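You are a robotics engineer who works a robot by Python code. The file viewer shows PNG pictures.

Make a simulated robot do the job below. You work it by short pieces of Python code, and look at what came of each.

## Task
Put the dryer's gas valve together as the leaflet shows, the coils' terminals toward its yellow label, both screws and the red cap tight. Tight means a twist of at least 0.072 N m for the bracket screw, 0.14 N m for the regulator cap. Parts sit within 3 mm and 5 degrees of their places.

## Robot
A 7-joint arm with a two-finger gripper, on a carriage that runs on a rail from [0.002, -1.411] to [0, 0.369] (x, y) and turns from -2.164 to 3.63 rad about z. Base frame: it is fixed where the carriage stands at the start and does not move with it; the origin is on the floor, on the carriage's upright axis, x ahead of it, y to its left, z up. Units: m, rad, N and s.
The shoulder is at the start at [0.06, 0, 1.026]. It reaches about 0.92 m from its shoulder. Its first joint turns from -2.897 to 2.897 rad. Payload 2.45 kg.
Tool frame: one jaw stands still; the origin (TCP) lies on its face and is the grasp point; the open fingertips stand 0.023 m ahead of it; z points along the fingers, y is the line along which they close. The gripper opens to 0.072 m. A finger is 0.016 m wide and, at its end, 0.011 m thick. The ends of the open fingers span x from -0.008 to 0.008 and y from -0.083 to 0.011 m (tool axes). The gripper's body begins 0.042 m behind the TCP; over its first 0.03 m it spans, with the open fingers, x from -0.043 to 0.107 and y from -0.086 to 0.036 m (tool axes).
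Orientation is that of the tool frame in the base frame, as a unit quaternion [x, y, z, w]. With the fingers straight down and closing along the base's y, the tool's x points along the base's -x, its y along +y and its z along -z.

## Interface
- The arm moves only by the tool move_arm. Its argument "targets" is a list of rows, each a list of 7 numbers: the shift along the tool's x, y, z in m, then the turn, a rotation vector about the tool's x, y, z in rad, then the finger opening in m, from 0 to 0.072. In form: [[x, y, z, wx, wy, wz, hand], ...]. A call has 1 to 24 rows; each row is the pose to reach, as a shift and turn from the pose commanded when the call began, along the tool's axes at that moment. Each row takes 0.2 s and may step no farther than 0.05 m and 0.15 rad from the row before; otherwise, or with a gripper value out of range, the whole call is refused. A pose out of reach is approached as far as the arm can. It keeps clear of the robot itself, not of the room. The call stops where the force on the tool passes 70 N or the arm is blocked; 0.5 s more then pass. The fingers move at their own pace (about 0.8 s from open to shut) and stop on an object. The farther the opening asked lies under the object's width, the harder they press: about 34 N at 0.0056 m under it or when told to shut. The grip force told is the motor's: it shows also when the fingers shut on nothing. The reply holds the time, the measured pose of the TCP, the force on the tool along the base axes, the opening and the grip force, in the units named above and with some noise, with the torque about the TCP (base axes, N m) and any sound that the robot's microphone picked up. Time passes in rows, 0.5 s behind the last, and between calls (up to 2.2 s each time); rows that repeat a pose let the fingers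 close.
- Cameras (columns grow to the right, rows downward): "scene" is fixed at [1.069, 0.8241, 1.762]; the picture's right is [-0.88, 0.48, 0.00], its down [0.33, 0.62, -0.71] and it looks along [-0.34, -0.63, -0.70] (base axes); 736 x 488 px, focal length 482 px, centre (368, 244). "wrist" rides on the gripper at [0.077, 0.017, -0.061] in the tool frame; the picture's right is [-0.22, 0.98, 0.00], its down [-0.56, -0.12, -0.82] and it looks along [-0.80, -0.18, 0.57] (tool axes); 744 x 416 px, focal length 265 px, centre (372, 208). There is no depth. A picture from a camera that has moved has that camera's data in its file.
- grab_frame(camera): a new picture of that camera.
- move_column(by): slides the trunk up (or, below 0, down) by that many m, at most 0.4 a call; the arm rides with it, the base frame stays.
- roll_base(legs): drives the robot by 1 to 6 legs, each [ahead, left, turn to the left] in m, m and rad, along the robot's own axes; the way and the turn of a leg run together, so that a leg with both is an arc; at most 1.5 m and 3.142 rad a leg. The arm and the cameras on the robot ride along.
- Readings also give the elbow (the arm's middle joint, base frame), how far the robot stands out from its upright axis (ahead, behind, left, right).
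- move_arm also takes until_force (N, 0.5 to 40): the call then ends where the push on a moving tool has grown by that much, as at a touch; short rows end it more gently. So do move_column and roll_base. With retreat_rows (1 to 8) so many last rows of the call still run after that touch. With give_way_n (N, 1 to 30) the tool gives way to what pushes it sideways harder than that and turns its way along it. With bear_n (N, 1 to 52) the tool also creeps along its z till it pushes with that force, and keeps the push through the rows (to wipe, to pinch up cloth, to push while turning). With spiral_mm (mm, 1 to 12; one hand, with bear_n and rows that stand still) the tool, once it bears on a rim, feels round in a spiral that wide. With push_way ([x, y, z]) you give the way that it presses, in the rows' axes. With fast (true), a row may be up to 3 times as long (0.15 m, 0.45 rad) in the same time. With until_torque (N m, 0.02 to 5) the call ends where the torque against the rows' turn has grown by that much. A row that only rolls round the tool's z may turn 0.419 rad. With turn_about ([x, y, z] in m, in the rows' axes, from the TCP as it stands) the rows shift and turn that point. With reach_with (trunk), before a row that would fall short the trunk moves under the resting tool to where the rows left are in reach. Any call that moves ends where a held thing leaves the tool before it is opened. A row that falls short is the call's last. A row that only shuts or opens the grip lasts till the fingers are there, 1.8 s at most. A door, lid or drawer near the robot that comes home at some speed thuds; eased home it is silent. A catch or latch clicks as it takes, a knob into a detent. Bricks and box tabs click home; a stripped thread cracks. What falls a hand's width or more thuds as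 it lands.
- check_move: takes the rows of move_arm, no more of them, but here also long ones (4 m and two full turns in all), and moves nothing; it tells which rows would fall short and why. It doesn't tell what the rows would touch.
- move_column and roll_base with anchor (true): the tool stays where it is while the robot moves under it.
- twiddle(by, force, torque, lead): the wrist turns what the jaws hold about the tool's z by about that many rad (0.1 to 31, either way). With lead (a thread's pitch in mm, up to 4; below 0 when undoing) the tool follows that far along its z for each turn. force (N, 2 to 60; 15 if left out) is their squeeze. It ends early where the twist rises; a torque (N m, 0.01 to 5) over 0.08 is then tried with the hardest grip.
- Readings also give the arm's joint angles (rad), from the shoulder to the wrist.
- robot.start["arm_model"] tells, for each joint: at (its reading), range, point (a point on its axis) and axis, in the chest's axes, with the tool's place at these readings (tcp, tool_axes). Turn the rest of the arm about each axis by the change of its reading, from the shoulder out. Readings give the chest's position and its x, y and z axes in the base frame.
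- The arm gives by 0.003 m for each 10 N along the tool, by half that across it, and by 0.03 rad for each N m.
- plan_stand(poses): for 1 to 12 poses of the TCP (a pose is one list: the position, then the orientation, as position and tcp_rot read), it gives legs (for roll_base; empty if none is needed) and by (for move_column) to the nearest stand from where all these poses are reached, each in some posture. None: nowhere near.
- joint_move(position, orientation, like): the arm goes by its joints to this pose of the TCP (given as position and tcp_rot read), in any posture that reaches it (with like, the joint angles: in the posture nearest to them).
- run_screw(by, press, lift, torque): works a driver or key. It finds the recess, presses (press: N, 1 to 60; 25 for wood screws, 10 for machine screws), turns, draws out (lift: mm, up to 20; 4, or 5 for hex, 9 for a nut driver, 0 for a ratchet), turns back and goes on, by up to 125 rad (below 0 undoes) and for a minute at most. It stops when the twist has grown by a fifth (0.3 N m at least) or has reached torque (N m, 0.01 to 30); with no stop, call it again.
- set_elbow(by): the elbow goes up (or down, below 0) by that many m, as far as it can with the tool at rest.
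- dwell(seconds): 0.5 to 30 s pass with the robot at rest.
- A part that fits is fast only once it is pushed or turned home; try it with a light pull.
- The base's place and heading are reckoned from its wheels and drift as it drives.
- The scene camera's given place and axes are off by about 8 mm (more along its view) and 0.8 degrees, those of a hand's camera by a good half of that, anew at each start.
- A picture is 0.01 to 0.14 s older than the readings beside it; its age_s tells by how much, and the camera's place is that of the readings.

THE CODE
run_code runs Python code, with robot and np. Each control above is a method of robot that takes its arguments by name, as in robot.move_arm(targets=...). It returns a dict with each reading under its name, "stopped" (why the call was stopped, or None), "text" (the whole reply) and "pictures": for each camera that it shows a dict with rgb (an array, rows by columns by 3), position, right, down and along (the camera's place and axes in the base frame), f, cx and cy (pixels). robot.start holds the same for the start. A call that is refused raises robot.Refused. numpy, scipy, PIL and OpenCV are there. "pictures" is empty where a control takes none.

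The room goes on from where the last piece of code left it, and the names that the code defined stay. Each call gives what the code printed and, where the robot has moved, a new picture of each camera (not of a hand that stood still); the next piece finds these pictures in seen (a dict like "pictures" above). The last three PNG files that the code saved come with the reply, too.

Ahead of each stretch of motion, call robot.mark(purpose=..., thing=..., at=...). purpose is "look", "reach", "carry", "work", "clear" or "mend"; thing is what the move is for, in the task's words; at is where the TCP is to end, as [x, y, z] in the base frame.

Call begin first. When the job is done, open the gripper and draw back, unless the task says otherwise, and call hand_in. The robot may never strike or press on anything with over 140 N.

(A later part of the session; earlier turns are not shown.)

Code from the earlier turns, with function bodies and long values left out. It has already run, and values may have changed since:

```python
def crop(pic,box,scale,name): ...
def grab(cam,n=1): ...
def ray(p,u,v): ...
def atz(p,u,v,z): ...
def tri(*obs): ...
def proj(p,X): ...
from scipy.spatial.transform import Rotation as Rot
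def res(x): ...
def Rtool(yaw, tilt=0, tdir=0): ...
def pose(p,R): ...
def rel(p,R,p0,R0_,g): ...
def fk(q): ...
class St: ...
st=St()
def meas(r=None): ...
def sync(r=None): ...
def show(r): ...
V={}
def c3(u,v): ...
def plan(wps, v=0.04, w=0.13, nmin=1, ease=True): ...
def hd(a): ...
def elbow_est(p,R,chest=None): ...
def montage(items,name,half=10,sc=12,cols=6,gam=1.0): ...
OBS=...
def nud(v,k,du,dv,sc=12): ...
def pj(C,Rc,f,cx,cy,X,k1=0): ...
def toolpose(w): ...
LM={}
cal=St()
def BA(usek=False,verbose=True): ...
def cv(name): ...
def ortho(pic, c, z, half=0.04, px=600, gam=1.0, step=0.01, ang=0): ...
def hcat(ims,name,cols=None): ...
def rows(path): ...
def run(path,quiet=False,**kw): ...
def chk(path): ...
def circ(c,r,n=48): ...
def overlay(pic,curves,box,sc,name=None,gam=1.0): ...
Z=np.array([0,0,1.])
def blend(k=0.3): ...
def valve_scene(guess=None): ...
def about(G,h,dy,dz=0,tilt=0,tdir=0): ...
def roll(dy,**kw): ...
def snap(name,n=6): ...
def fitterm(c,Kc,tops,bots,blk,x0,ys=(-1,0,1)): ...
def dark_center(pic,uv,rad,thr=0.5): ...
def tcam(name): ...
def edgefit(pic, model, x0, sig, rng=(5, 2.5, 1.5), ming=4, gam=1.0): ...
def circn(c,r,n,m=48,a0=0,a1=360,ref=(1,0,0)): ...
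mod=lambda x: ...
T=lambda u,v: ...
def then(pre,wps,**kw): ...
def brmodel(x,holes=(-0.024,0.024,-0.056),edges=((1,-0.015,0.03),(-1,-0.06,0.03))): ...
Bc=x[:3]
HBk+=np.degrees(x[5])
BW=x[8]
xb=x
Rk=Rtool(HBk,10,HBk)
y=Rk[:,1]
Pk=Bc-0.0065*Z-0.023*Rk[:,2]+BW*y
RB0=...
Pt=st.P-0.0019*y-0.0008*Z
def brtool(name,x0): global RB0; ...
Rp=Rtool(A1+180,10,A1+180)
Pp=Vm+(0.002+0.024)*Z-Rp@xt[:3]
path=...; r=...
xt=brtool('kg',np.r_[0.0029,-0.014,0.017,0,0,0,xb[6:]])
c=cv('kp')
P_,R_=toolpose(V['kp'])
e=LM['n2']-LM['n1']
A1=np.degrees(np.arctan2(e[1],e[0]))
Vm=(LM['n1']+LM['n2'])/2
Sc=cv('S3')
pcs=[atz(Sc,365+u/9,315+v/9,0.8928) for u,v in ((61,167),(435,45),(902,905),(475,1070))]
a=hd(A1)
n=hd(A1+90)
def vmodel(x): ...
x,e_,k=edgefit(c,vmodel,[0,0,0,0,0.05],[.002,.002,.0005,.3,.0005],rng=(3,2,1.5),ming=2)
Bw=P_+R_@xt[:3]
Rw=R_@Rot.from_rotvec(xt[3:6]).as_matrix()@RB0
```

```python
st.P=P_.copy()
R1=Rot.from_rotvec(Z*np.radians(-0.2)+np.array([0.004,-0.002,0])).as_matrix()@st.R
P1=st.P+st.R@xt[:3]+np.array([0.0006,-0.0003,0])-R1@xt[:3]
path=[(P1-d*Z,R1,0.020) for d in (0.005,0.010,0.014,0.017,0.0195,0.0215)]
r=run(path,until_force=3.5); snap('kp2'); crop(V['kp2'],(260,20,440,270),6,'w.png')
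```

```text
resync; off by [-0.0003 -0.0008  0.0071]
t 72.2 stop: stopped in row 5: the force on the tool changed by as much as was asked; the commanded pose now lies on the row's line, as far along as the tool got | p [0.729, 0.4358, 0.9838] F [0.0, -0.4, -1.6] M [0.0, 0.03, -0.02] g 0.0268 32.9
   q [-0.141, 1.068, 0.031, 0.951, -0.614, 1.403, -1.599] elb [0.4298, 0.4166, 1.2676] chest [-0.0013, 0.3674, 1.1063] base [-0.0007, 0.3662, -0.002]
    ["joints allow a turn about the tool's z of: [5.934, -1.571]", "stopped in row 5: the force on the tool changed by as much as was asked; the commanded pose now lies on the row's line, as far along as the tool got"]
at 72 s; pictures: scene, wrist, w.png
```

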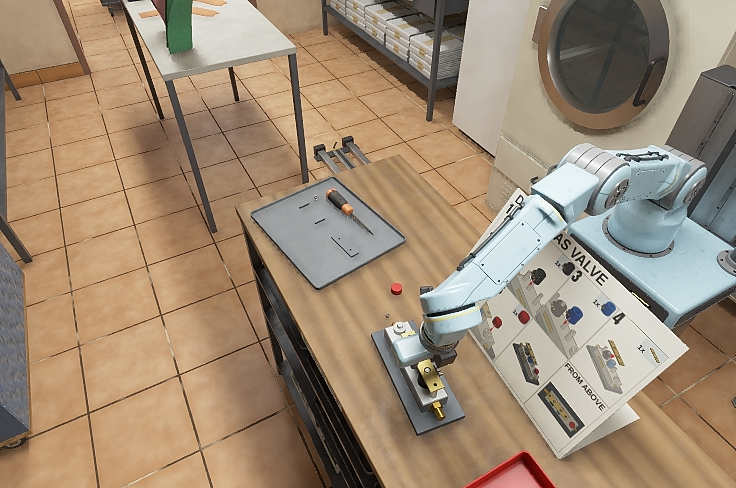

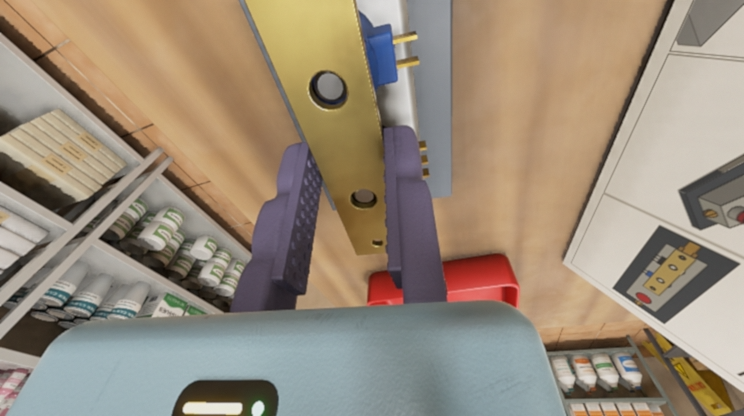

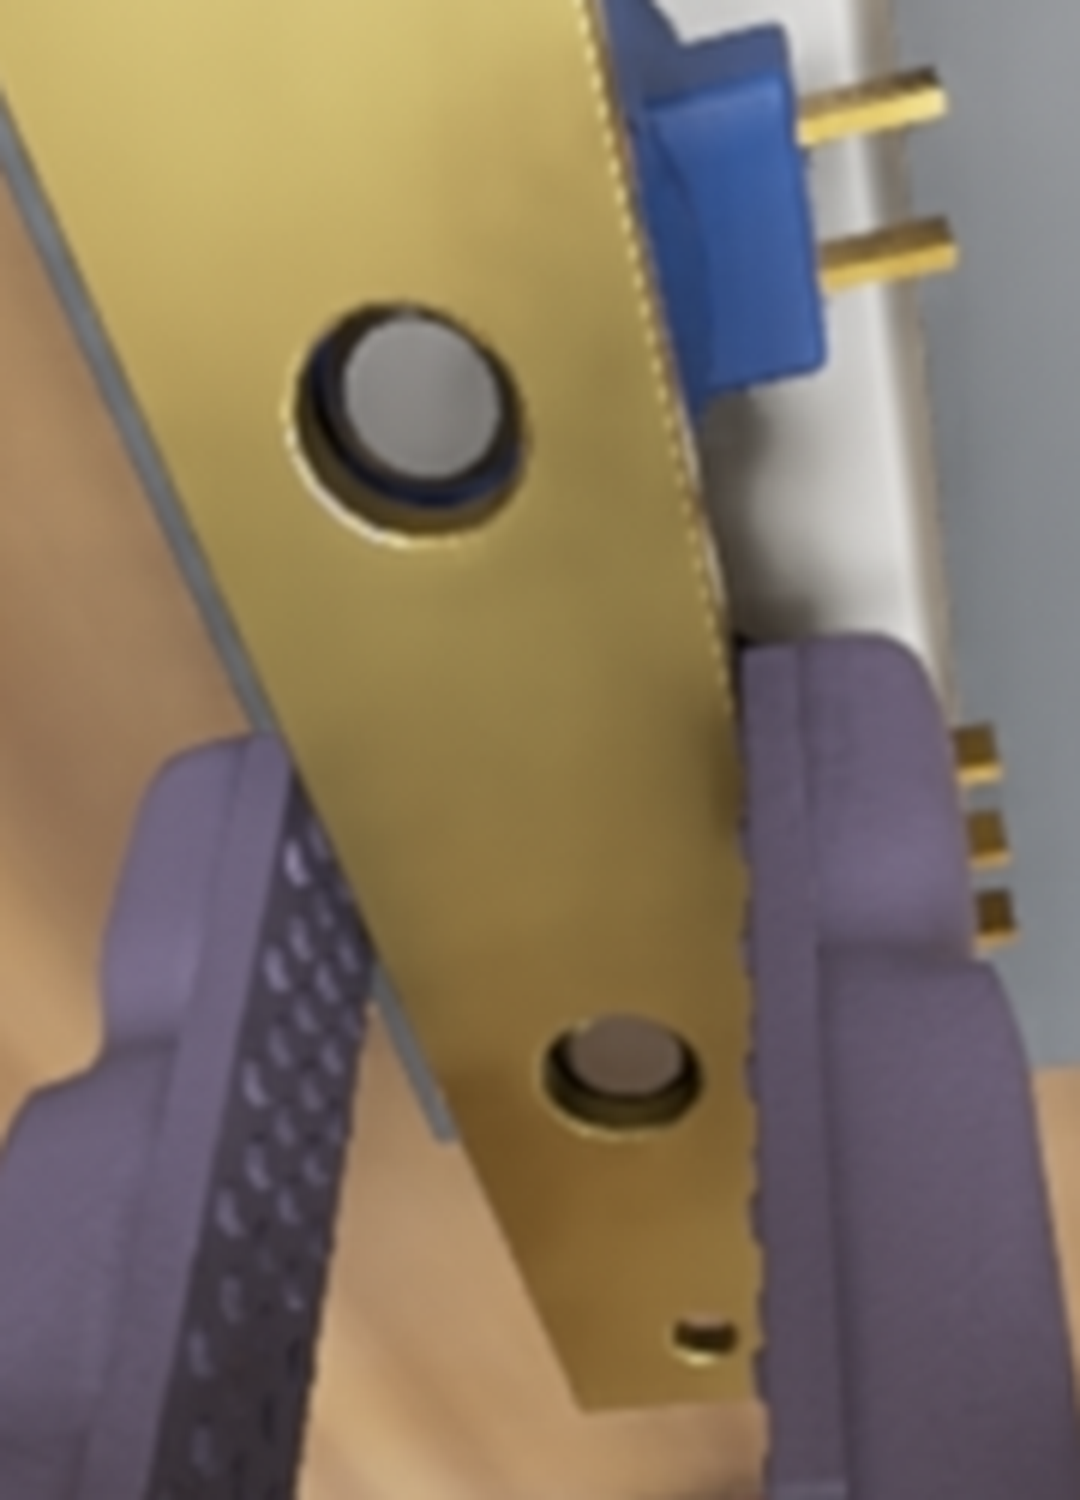

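```python
RB0=Rtool(0,10,0).T@Rtool(0); Rbt=Rot.from_rotvec(xt[3:6]).as_matrix()@RB0
tc=tcam('kp2')
def pm(x):
    a,b,n=Rbt.T; C=xt[:3]+Rbt@x[:3]
    return [circn(C+0.024*a+x[3]*b,x[4],n,32,ref=a),circn(C-0.024*a-x[3]*b,x[4],n,24,50,310,ref=a)]
x,e_,k=edgefit(tc,pm,[0,0,0.003,0,0.0039],[.002,.002,.002,.0005,.0005],rng=(2.5,2,1.5)); print(x,e_,k)
m=lambda x:brmodel(x,holes=(0.024,-0.024,-0.056),edges=((1,0.014,0.042),(-1,0.012,0.042),(-1,-0.06,-0.016)))
a,b,n=Rbt.T
ims=[overlay(tc,pm(x)+m(xt)+[circn(xt[:3]+s*a+0.003*n,0.0059,n) for s in (0.024,-0.024)],box,12,gam=0.6) for box in ((300,60,360,120),(335,170,395,230))]; hcat(ims,'w.png')
print(toolpose(V['kp2'])[0],P1)
```

```text
[0.0005 0.0005 0.0018 0.0001 0.0041] 0.11637972755278143 0.9655172413793104
[0.7295 0.4364 0.9836] [0.7293 0.4366 0.9982]
at 72 s; pictures: w.png
```

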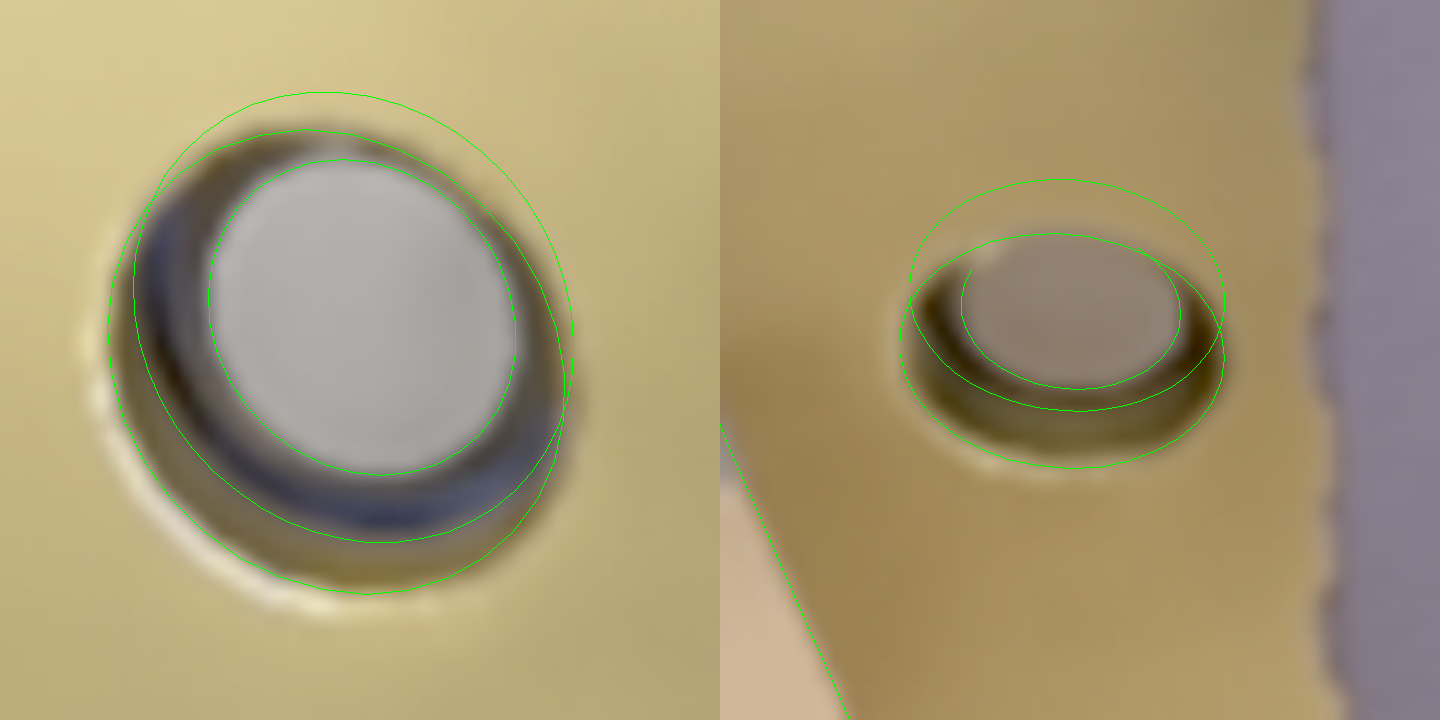

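```python
st.P=np.array([P1[0],P1[1],0.9836]); st.R=R1
P2=st.P+R1@Rbt@np.array([0.0005,0.0005,0])
path=[(P2-d*Z,R1,0.020) for d in (0.0,0.002,0.004,0.006,0.008,0.010,0.012,0.013)]
r=run(path,until_force=5); snap('kp3'); crop(V['kp3'],(260,20,440,270),6,'w.png'); print(toolpose(V['kp3'])[0],P2)
```

```text
resync; off by [-0.0004  0.      0.007 ]
t 74.2 stop: stopped in row 7: the force on the tool changed by as much as was asked; the commanded pose now lies on the row's line, as far along as the tool got | p [0.7283, 0.4362, 0.9776] F [0.7, 0.3, 0.5] M [-0.03, 0.02, 0.01] g 0.0268 33.8
   q [-0.138, 1.07, 0.035, 0.967, -0.606, 1.374, -1.587] elb [0.4297, 0.4197, 1.2677] chest [-0.0021, 0.3659, 1.1065] base [-0.0007, 0.3662, -0.002]
    ["joints allow a turn about the tool's z of: [5.934, -1.571]", "stopped in row 7: the force on the tool changed by as much as was asked; the commanded pose now lies on the row's line, as far along as the tool got"]
[0.7287 0.4368 0.9778] [0.7287 0.4362 0.9836]
at 74 s; pictures: scene, wrist, w.png
```

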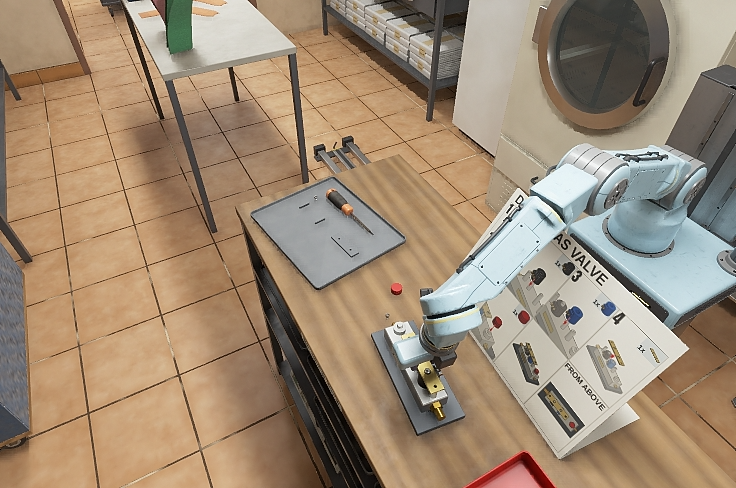

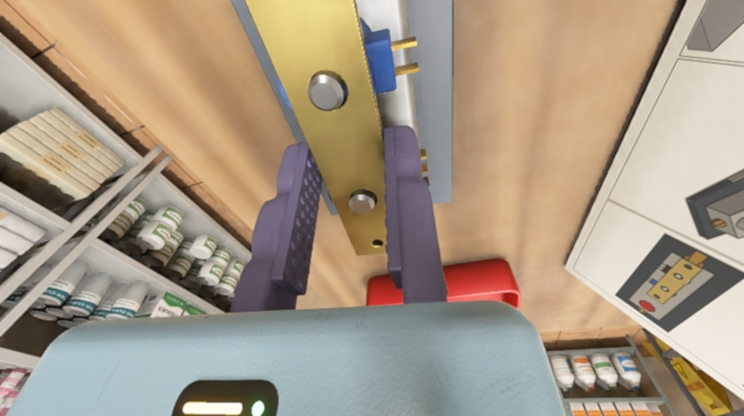

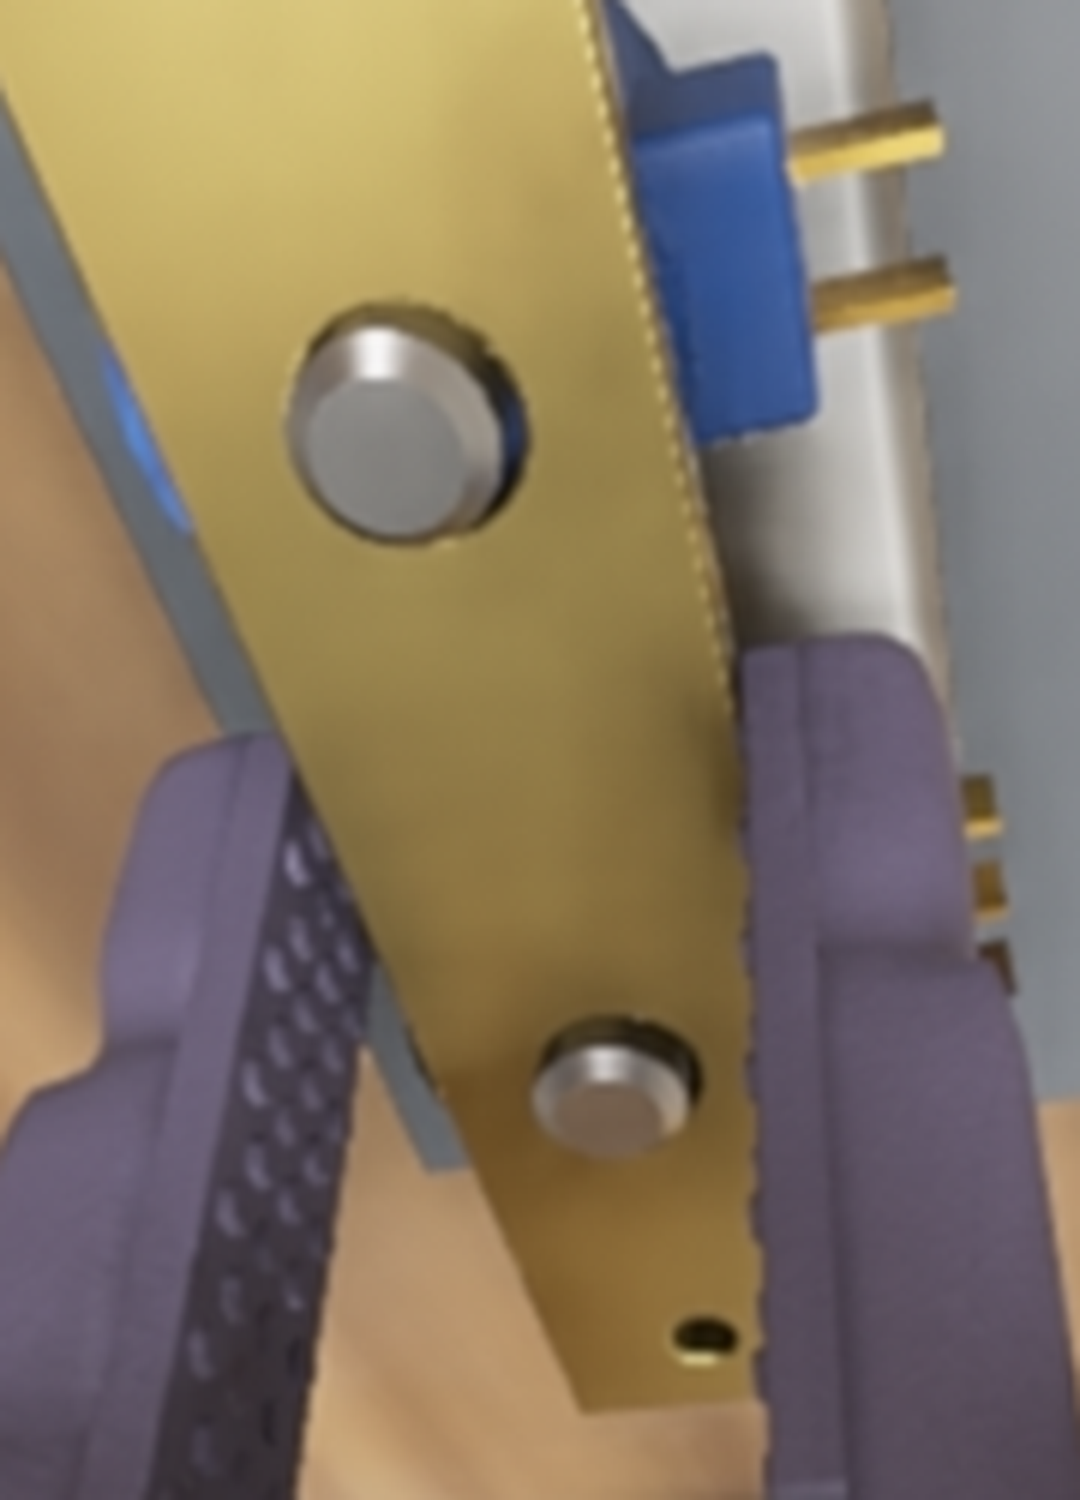

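```python
tc=tcam('kp3')
def pm(x):
    a,b,n=Rbt.T; C=xt[:3]+Rbt@x[:3]
    return [circn(C+0.024*a+x[3]*b,x[4],n,32,ref=a),circn(C-0.024*a-x[3]*b,x[4],n,32,ref=a),circn(C+0.024*a+x[3]*b+0.0013*n,x[5],n,24,-90,90,ref=a),circn(C-0.024*a-x[3]*b+0.0013*n,x[5],n,24,-90,90,ref=a)]
x,e_,k=edgefit(tc,pm,[0,0,-0.004,0,0.004,0.0052],[.002,.002,.002,.0005,.0003,.0003],rng=(1.5,1.5,1.0)); print(x,e_,k)
ims=[overlay(tc,pm(x)+m(xt),box,10,gam=0.6) for box in ((300,60,360,120),(335,170,395,230))]+[overlay(tc,[],(362,228,392,258),20,gam=0.5)]; hcat(ims,'w.png')
S5=grab('scene',6); crop(S5,(400,345,460,405),14,'s.png')
```

```text
[ 0.0003 -0.0004 -0.0046  0.0001  0.004   0.0057] 0.15861138017418452 0.9137931034482759
at 74 s; pictures: w.png, s.png
```

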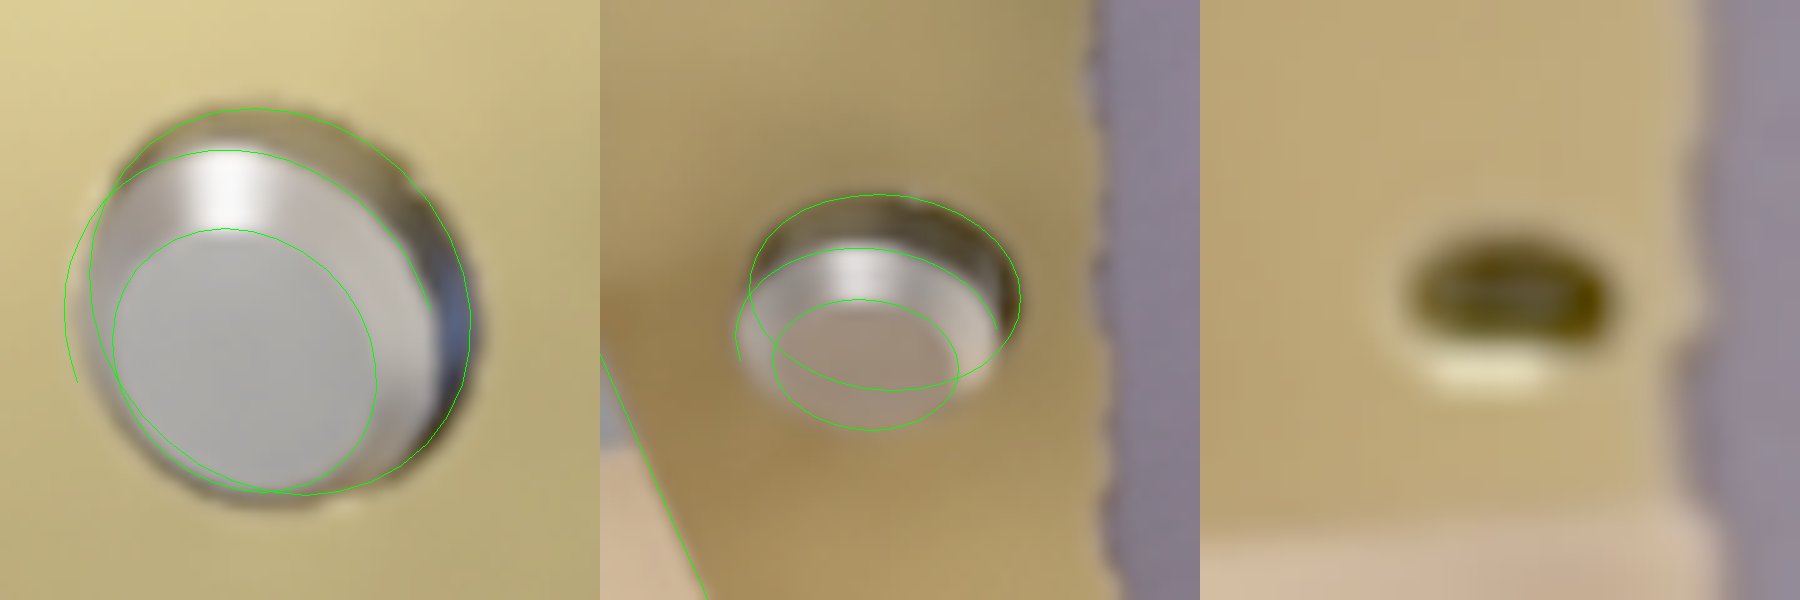

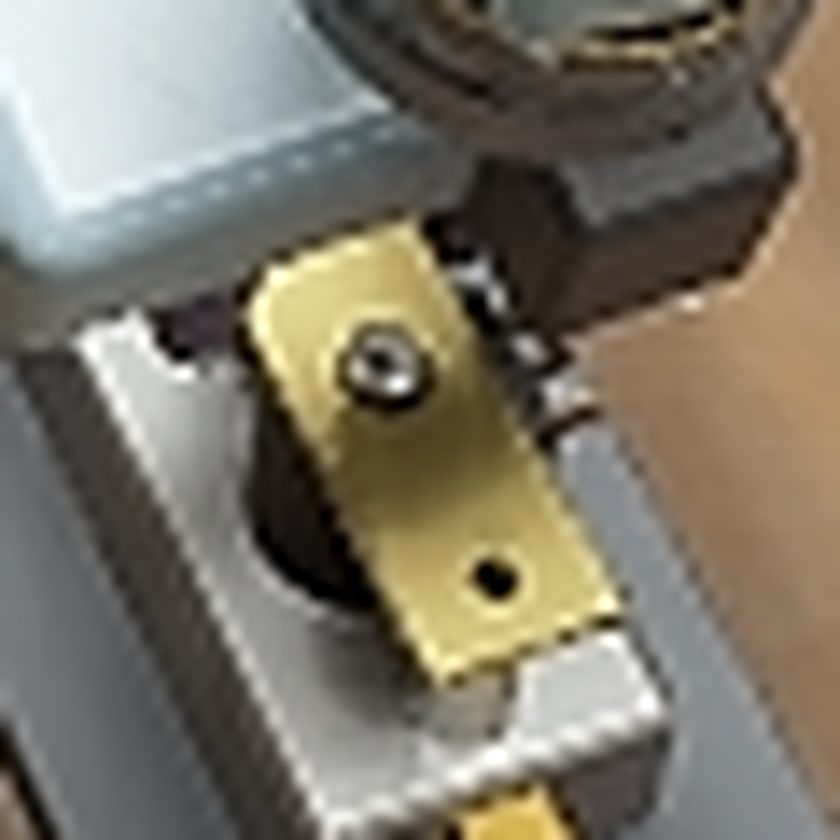

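```python
st.P=np.array([P2[0],P2[1]+0.0002,0.9775]); st.R=R1; y=R1[:,1]
P3=st.P+R1@Rbt@np.array([0.0002,-0.0003,0])
robot.mark(purpose='clear',thing='bracket',at=[float(v) for v in P3+0.03*Z])
pre=[(P3,R1,0.020),(P3,R1,0.033),(P3+0.002*y+0.003*Z,R1,0.035),(P3+0.003*y+0.02*Z,R1,0.035)]
Rs=Rtool(262.5)
path=then(pre,[(np.array([0.728,0.385,1.012]),Rs,0.028)],nmin=2)
r=run(path); blend(); snap('kd')
SA=np.array([0.7172,0.2617,0.8915])
Ph=SA+0.008*Rs[:,1]+(0.023+0.018)*Z
robot.mark(purpose='reach',thing='bracket screw',at=[float(v) for v in SA+0.004*Rs[:,1]+0.020*Z])
path=plan([(np.array([0.715,0.295,0.998]),Rs,0.02),(Ph,Rs,0.018)],v=0.035); print([ (p.round(3).tolist()) for p,R,g in path])
r=run(path); blend(); snap('sh',10)
crop(V['kd'],(260,20,460,250),6,'w0.png'); crop(V['sh'],(310,70,430,190),10,'w.png')
```

```text
t 76.2 stop: None | p [0.7276, 0.3831, 1.0134] F [0.5, 0.2, 0.0] M [0.02, 0.01, 0.04] g 0.0278 0.0
   q [0.028, 0.991, 0.133, 1.025, -0.499, 1.342, -1.723] elb [0.4223, 0.3575, 1.2976] chest [-0.0022, 0.3659, 1.1066] base [-0.0007, 0.3662, -0.002]
    ["joints allow a turn about the tool's z of: [6.109, -1.396]"]
[[0.725, 0.364, 1.012], [0.72, 0.328, 1.008], [0.716, 0.301, 1.0], [0.713, 0.282, 0.985], [0.71, 0.267, 0.952], [0.709, 0.263, 0.932]]
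t 77.9 stop: None | p [0.7098, 0.2633, 0.9326] F [0.4, -0.5, -0.7] M [-0.01, -0.01, 0.01] g 0.0175 0.1
   q [0.223, 1.065, 0.147, 1.133, -0.461, 1.117, -1.806] elb [0.4256, 0.2859, 1.2704] chest [-0.0023, 0.3659, 1.1066] base [-0.0007, 0.3662, -0.002]
    ["joints allow a turn about the tool's z of: [6.283, -1.396]"]
at 78 s; pictures: scene, wrist, w0.png, w.png
```

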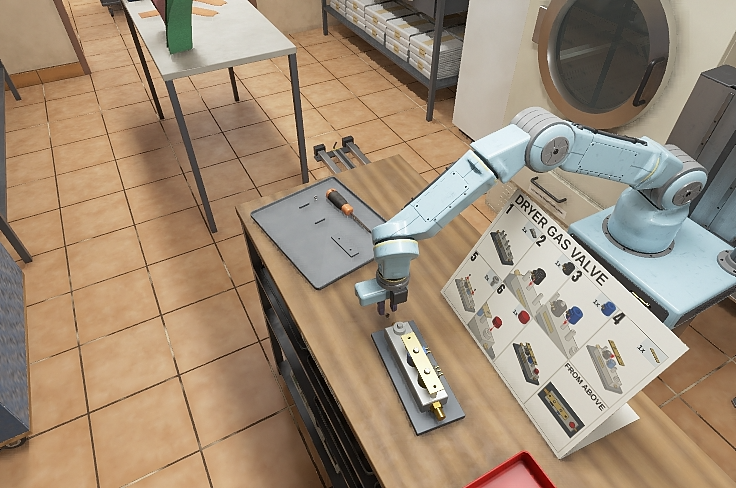

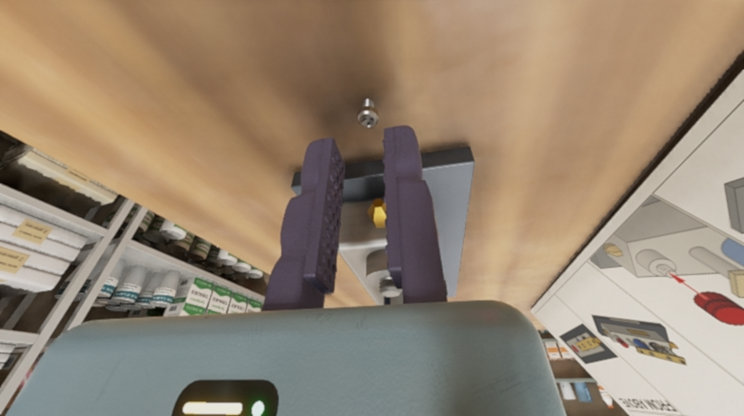

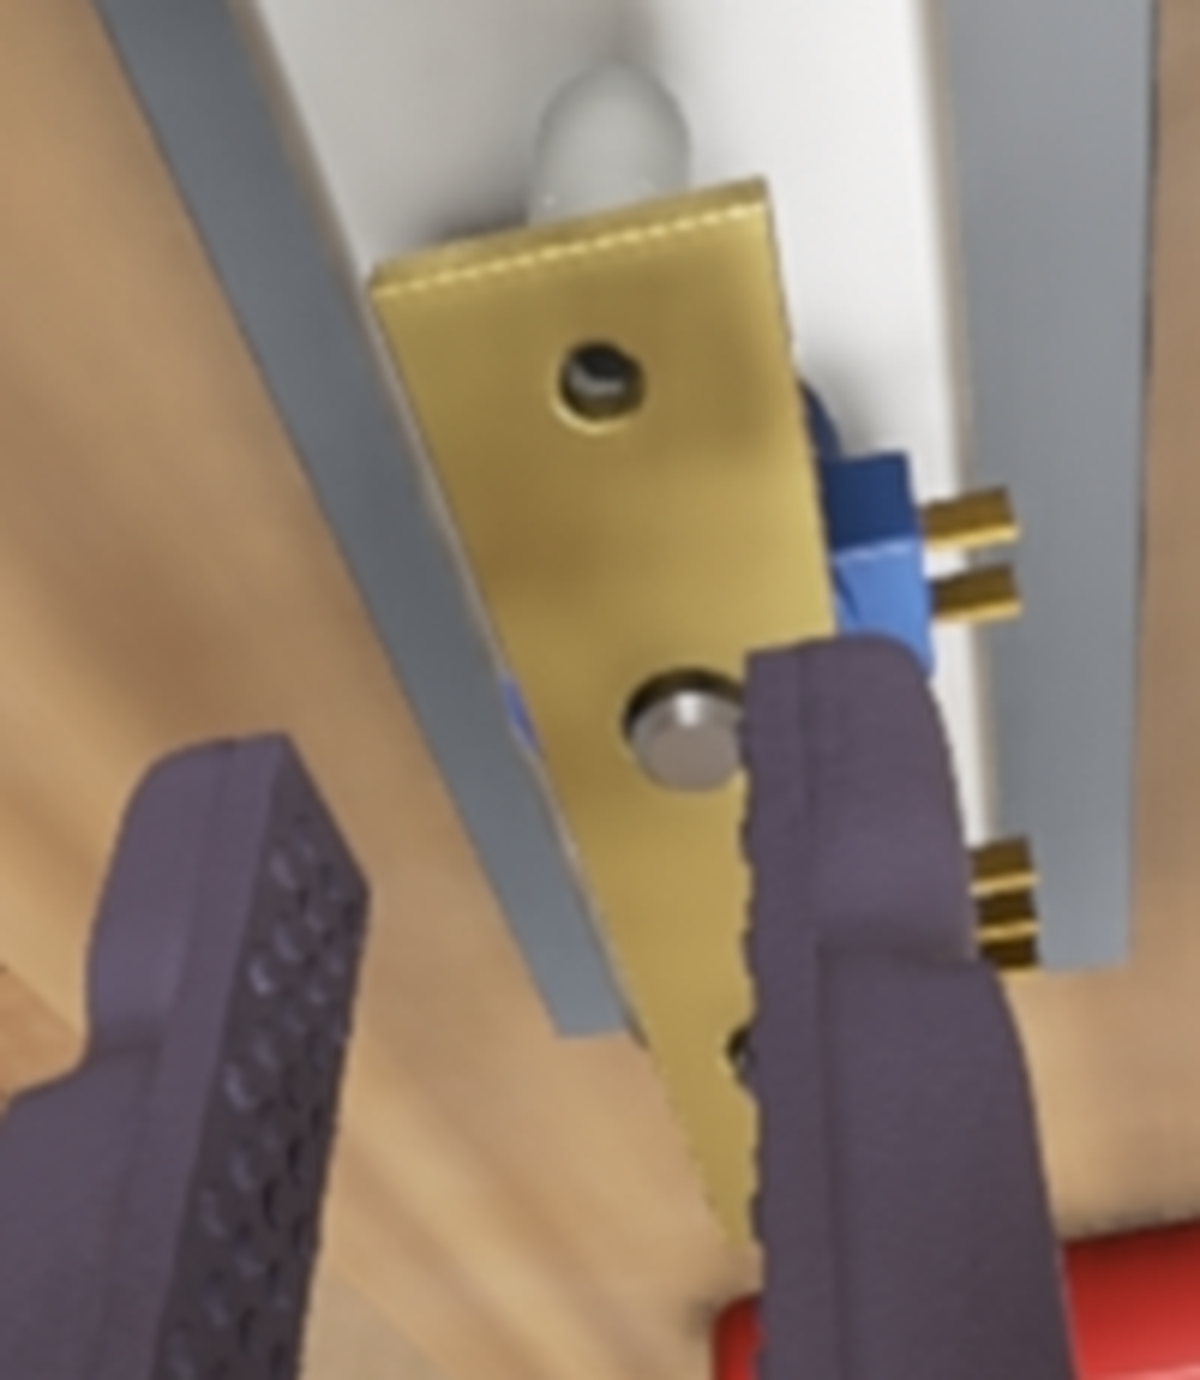

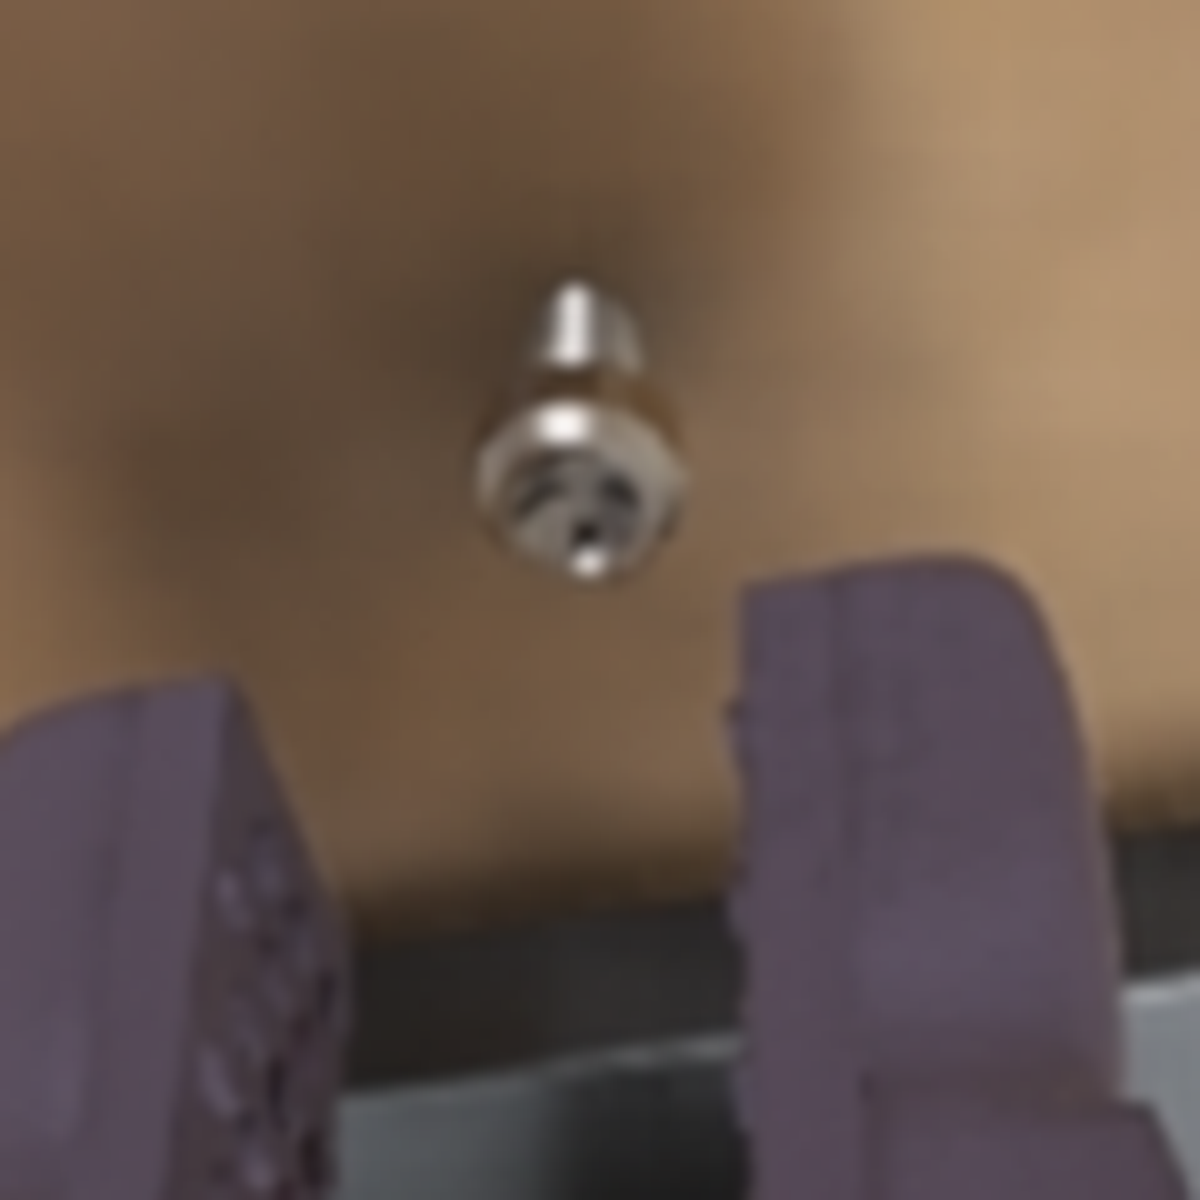

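```python
OBS['sh']=dict(sa=(310+58.1,70+48.9))
OBS['va']['sa']=(205+400/20,20+450/20); OBS['r2']['sa']=(100+845/2.4,25/2.4); OBS['u0']['sa']=(562.5/2,310/2); OBS['k0']=dict(sa=(150+1117/5,100+598/5))
OBS['S']['sa']=(305+991/12,275+488/12)
o=OBS.pop('sh'); OBS['kd']=dict(np1=(260+690/6,20+752/6)); OBS['sh']=o
BA(verbose=False); SA=LM['sa']; print(SA,LM['n1'],LM['np1'])
def screwc(S,n=Z,L=0.010): return [circn(S,0.00475,n),circn(S-0.0025*n,0.00475,n),circn(S+0.0012*n,0.0033,n),circn(S-(0.0025+L)*n,0.002,n)]
ims=[]
for v in ('va','r2','u0','k0','sh'):
    c=cv(v); u=proj(c,SA-0.004*Z).round().astype(int); box=(u[0]-18,u[1]-18,u[0]+18,u[1]+18)
    ims+=[overlay(c,screwc(SA),box,10,gam=0.8)]
for v in ('va','r2','u0','k0','sh'):
    c=cv(v); u=proj(c,SA-0.004*Z).round().astype(int); box=(u[0]-18,u[1]-18,u[0]+18,u[1]+18)
    ims+=[overlay(c,[],box,10,gam=0.8)]
hcat(ims,'w.png',5)
P_,R_=cal.vp['sh']; print(P_,st.P,R_.T@(SA-P_),R_[:,2])
```

```text
cost 33.78020260992576 166 cw [-0.0052  0.0004  0.0101 -0.0061  0.0017 -0.0062] sd [0.0002 0.0004 0.0005 0.0015 0.0014 0.0014] C [ 0.0701  0.0103 -0.0558] 
cs [-0.0033 -0.0055  0.0131 -0.0021  0.0015 -0.001 ] ex [ 0.0009 -0.008  -0.     -0.     -0.081   0.    ] 
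dg [[-0.0001  0.0021  0.0007]
 [ 0.0006  0.0002  0.001 ]
 [ 0.0001  0.0005  0.0004]
 [ 0.      0.0002  0.0011]
 [ 0.0007  0.0015 -0.0013]
 [-0.0007 -0.0001  0.0011]
 [-0.     -0.     -0.    ]]
[0.717  0.2622 0.892 ] [0.7344 0.3736 0.9562] [0.7391 0.4047 0.9645]
[0.71   0.2635 0.9325] [0.7094 0.2629 0.9325] [ 0.0003 -0.0071  0.0405] [ 0.0016 -0.0025 -1.    ]
at 78 s; pictures: w.png
```

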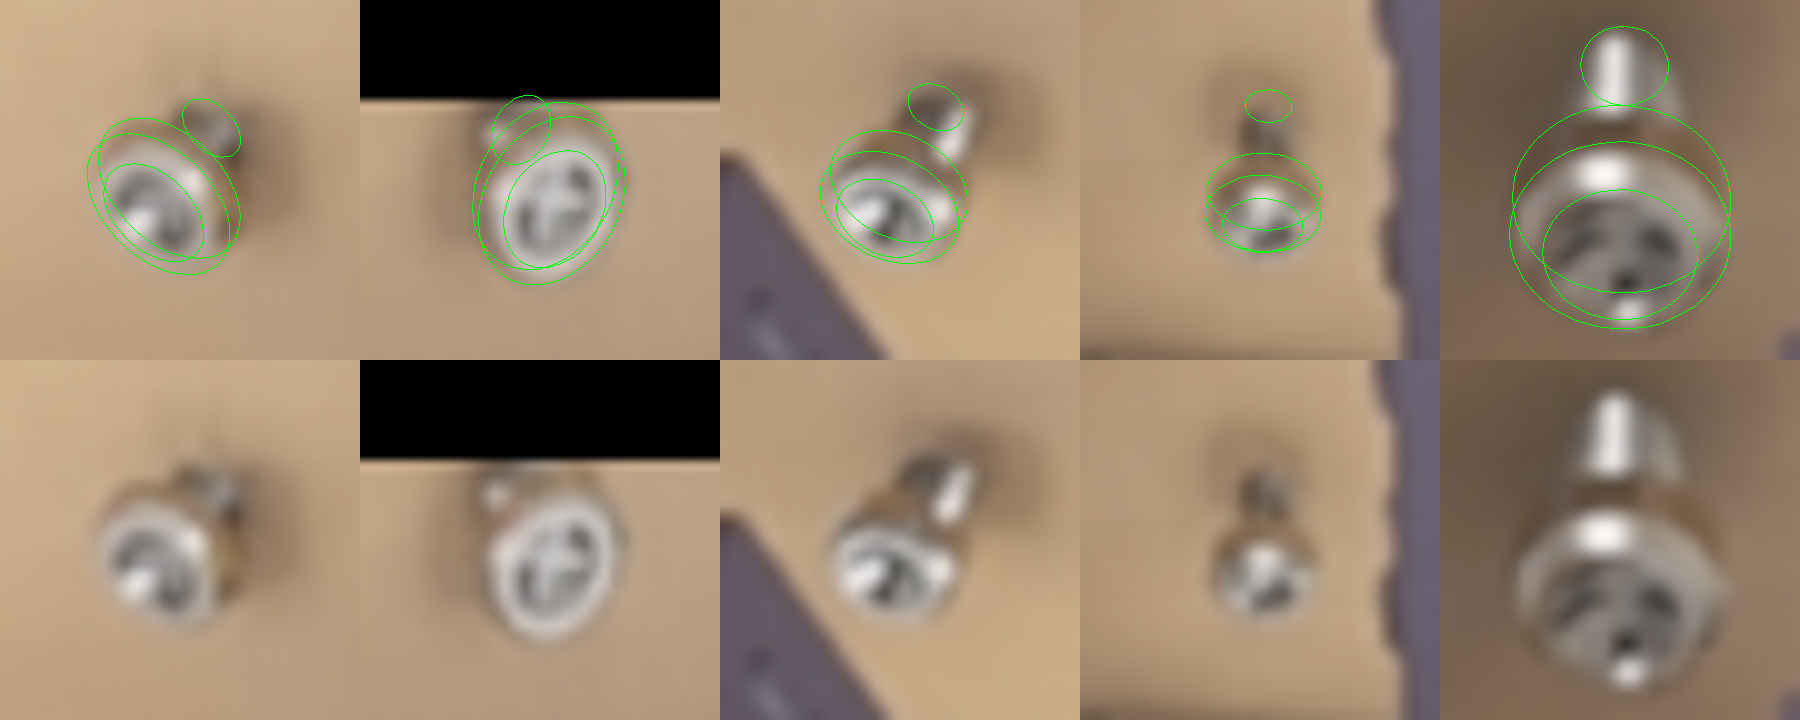

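```python
st.P=P_.copy(); y=Rs[:,1]
Ps=SA+0.0044*y+(0.023-0.0025)*Z
path=[(Ps+0.0025*y+0.010*Z,Rs,0.018),(Ps+0.002*y+0.003*Z,Rs,0.015),(Ps+0.0015*y,Rs,0.015)]
r=run(path); snap('sg0',10); P_,R_=toolpose(V['sg0']); print(R_.T@(SA-P_))
tc=tcam('sg0'); St_=np.array([0,-0.0059,0.0205])
hcat([overlay(tc,screwc(St_,-Z,0.009),(335,105,405,175),11,gam=0.8),overlay(tc,[],(335,105,405,175),11,gam=0.8)],'w.png')
```

```text
t 78.7 stop: None | p [0.7107, 0.2619, 0.9118] F [-0.1, -0.4, 0.1] M [-0.01, 0.02, 0.02] g 0.0149 0.0
   q [0.223, 1.098, 0.147, 1.127, -0.457, 1.086, -1.792] elb [0.4286, 0.2861, 1.2575] chest [-0.002, 0.3659, 1.1066] base [-0.0007, 0.3662, -0.002]
    ["joints allow a turn about the tool's z of: [5.934, -1.396]"]
[ 0.0004 -0.0059  0.0199]
at 79 s; pictures: scene, wrist, w.png
```

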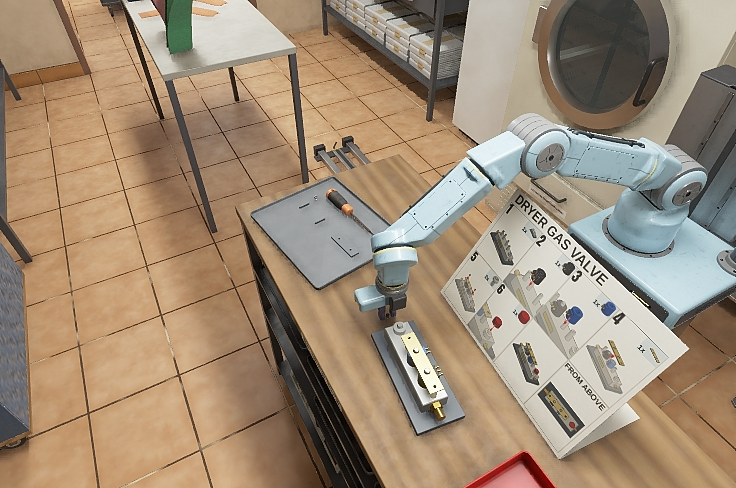

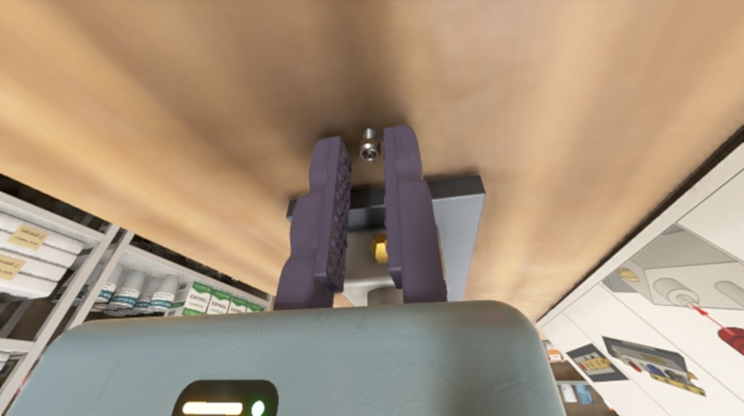

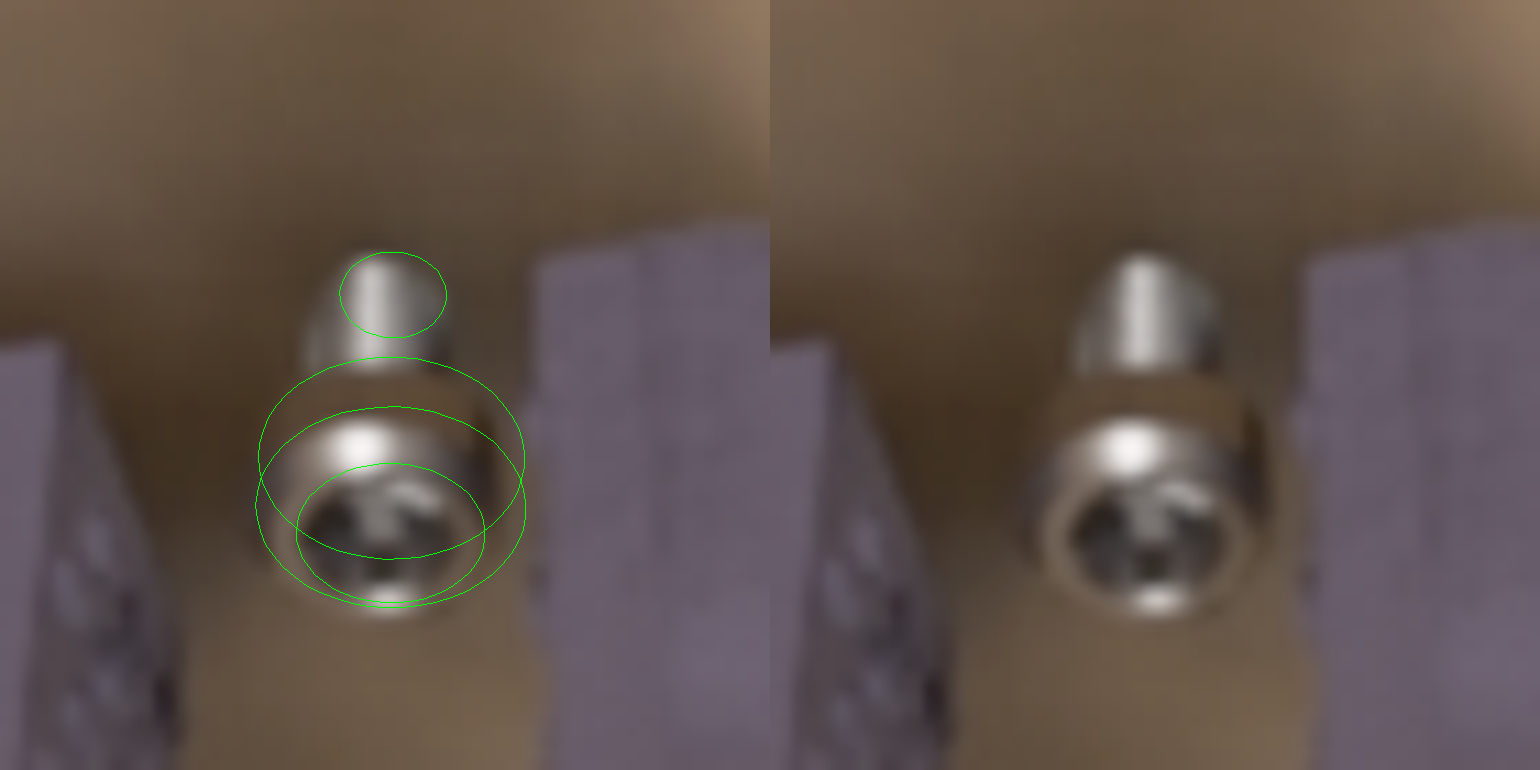

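```python
Pt=st.P-0.0020*y+0.0002*Z
r=run([(Pt,Rs,0.015),(Pt,Rs,0.012),(Pt,Rs,0.0045)]); snap('sg',10); tc=tcam('sg'); St_=np.array([0,-0.0041,0.0204])
def screwc(S,n=Z,L=0.009): return [circn(S,0.0045,n),circn(S-0.0025*n,0.0045,n),circn(S+0.0012*n,0.003,n),circn(S-(0.0025+L)*n,0.002,n)]
hcat([overlay(tc,screwc(St_,-Z,0.009),(335,105,405,175),11,gam=0.8),overlay(tc,[],(335,105,405,175),11,gam=0.8)],'w.png')
```

```text
t 79.8 stop: None | p [0.7147, 0.2622, 0.912] F [-0.1, 0.6, 0.2] M [0.0, 0.0, -0.01] g 0.008 25.6
   q [0.222, 1.105, 0.145, 1.112, -0.459, 1.096, -1.798] elb [0.4285, 0.2865, 1.258] chest [-0.0021, 0.3659, 1.1066] base [-0.0007, 0.3662, -0.002]
    ['mean force: [-0.09, -0.02, 0.19]', "joints allow a turn about the tool's z of: [5.934, -1.396]"]
at 80 s; pictures: scene, wrist, w.png
```

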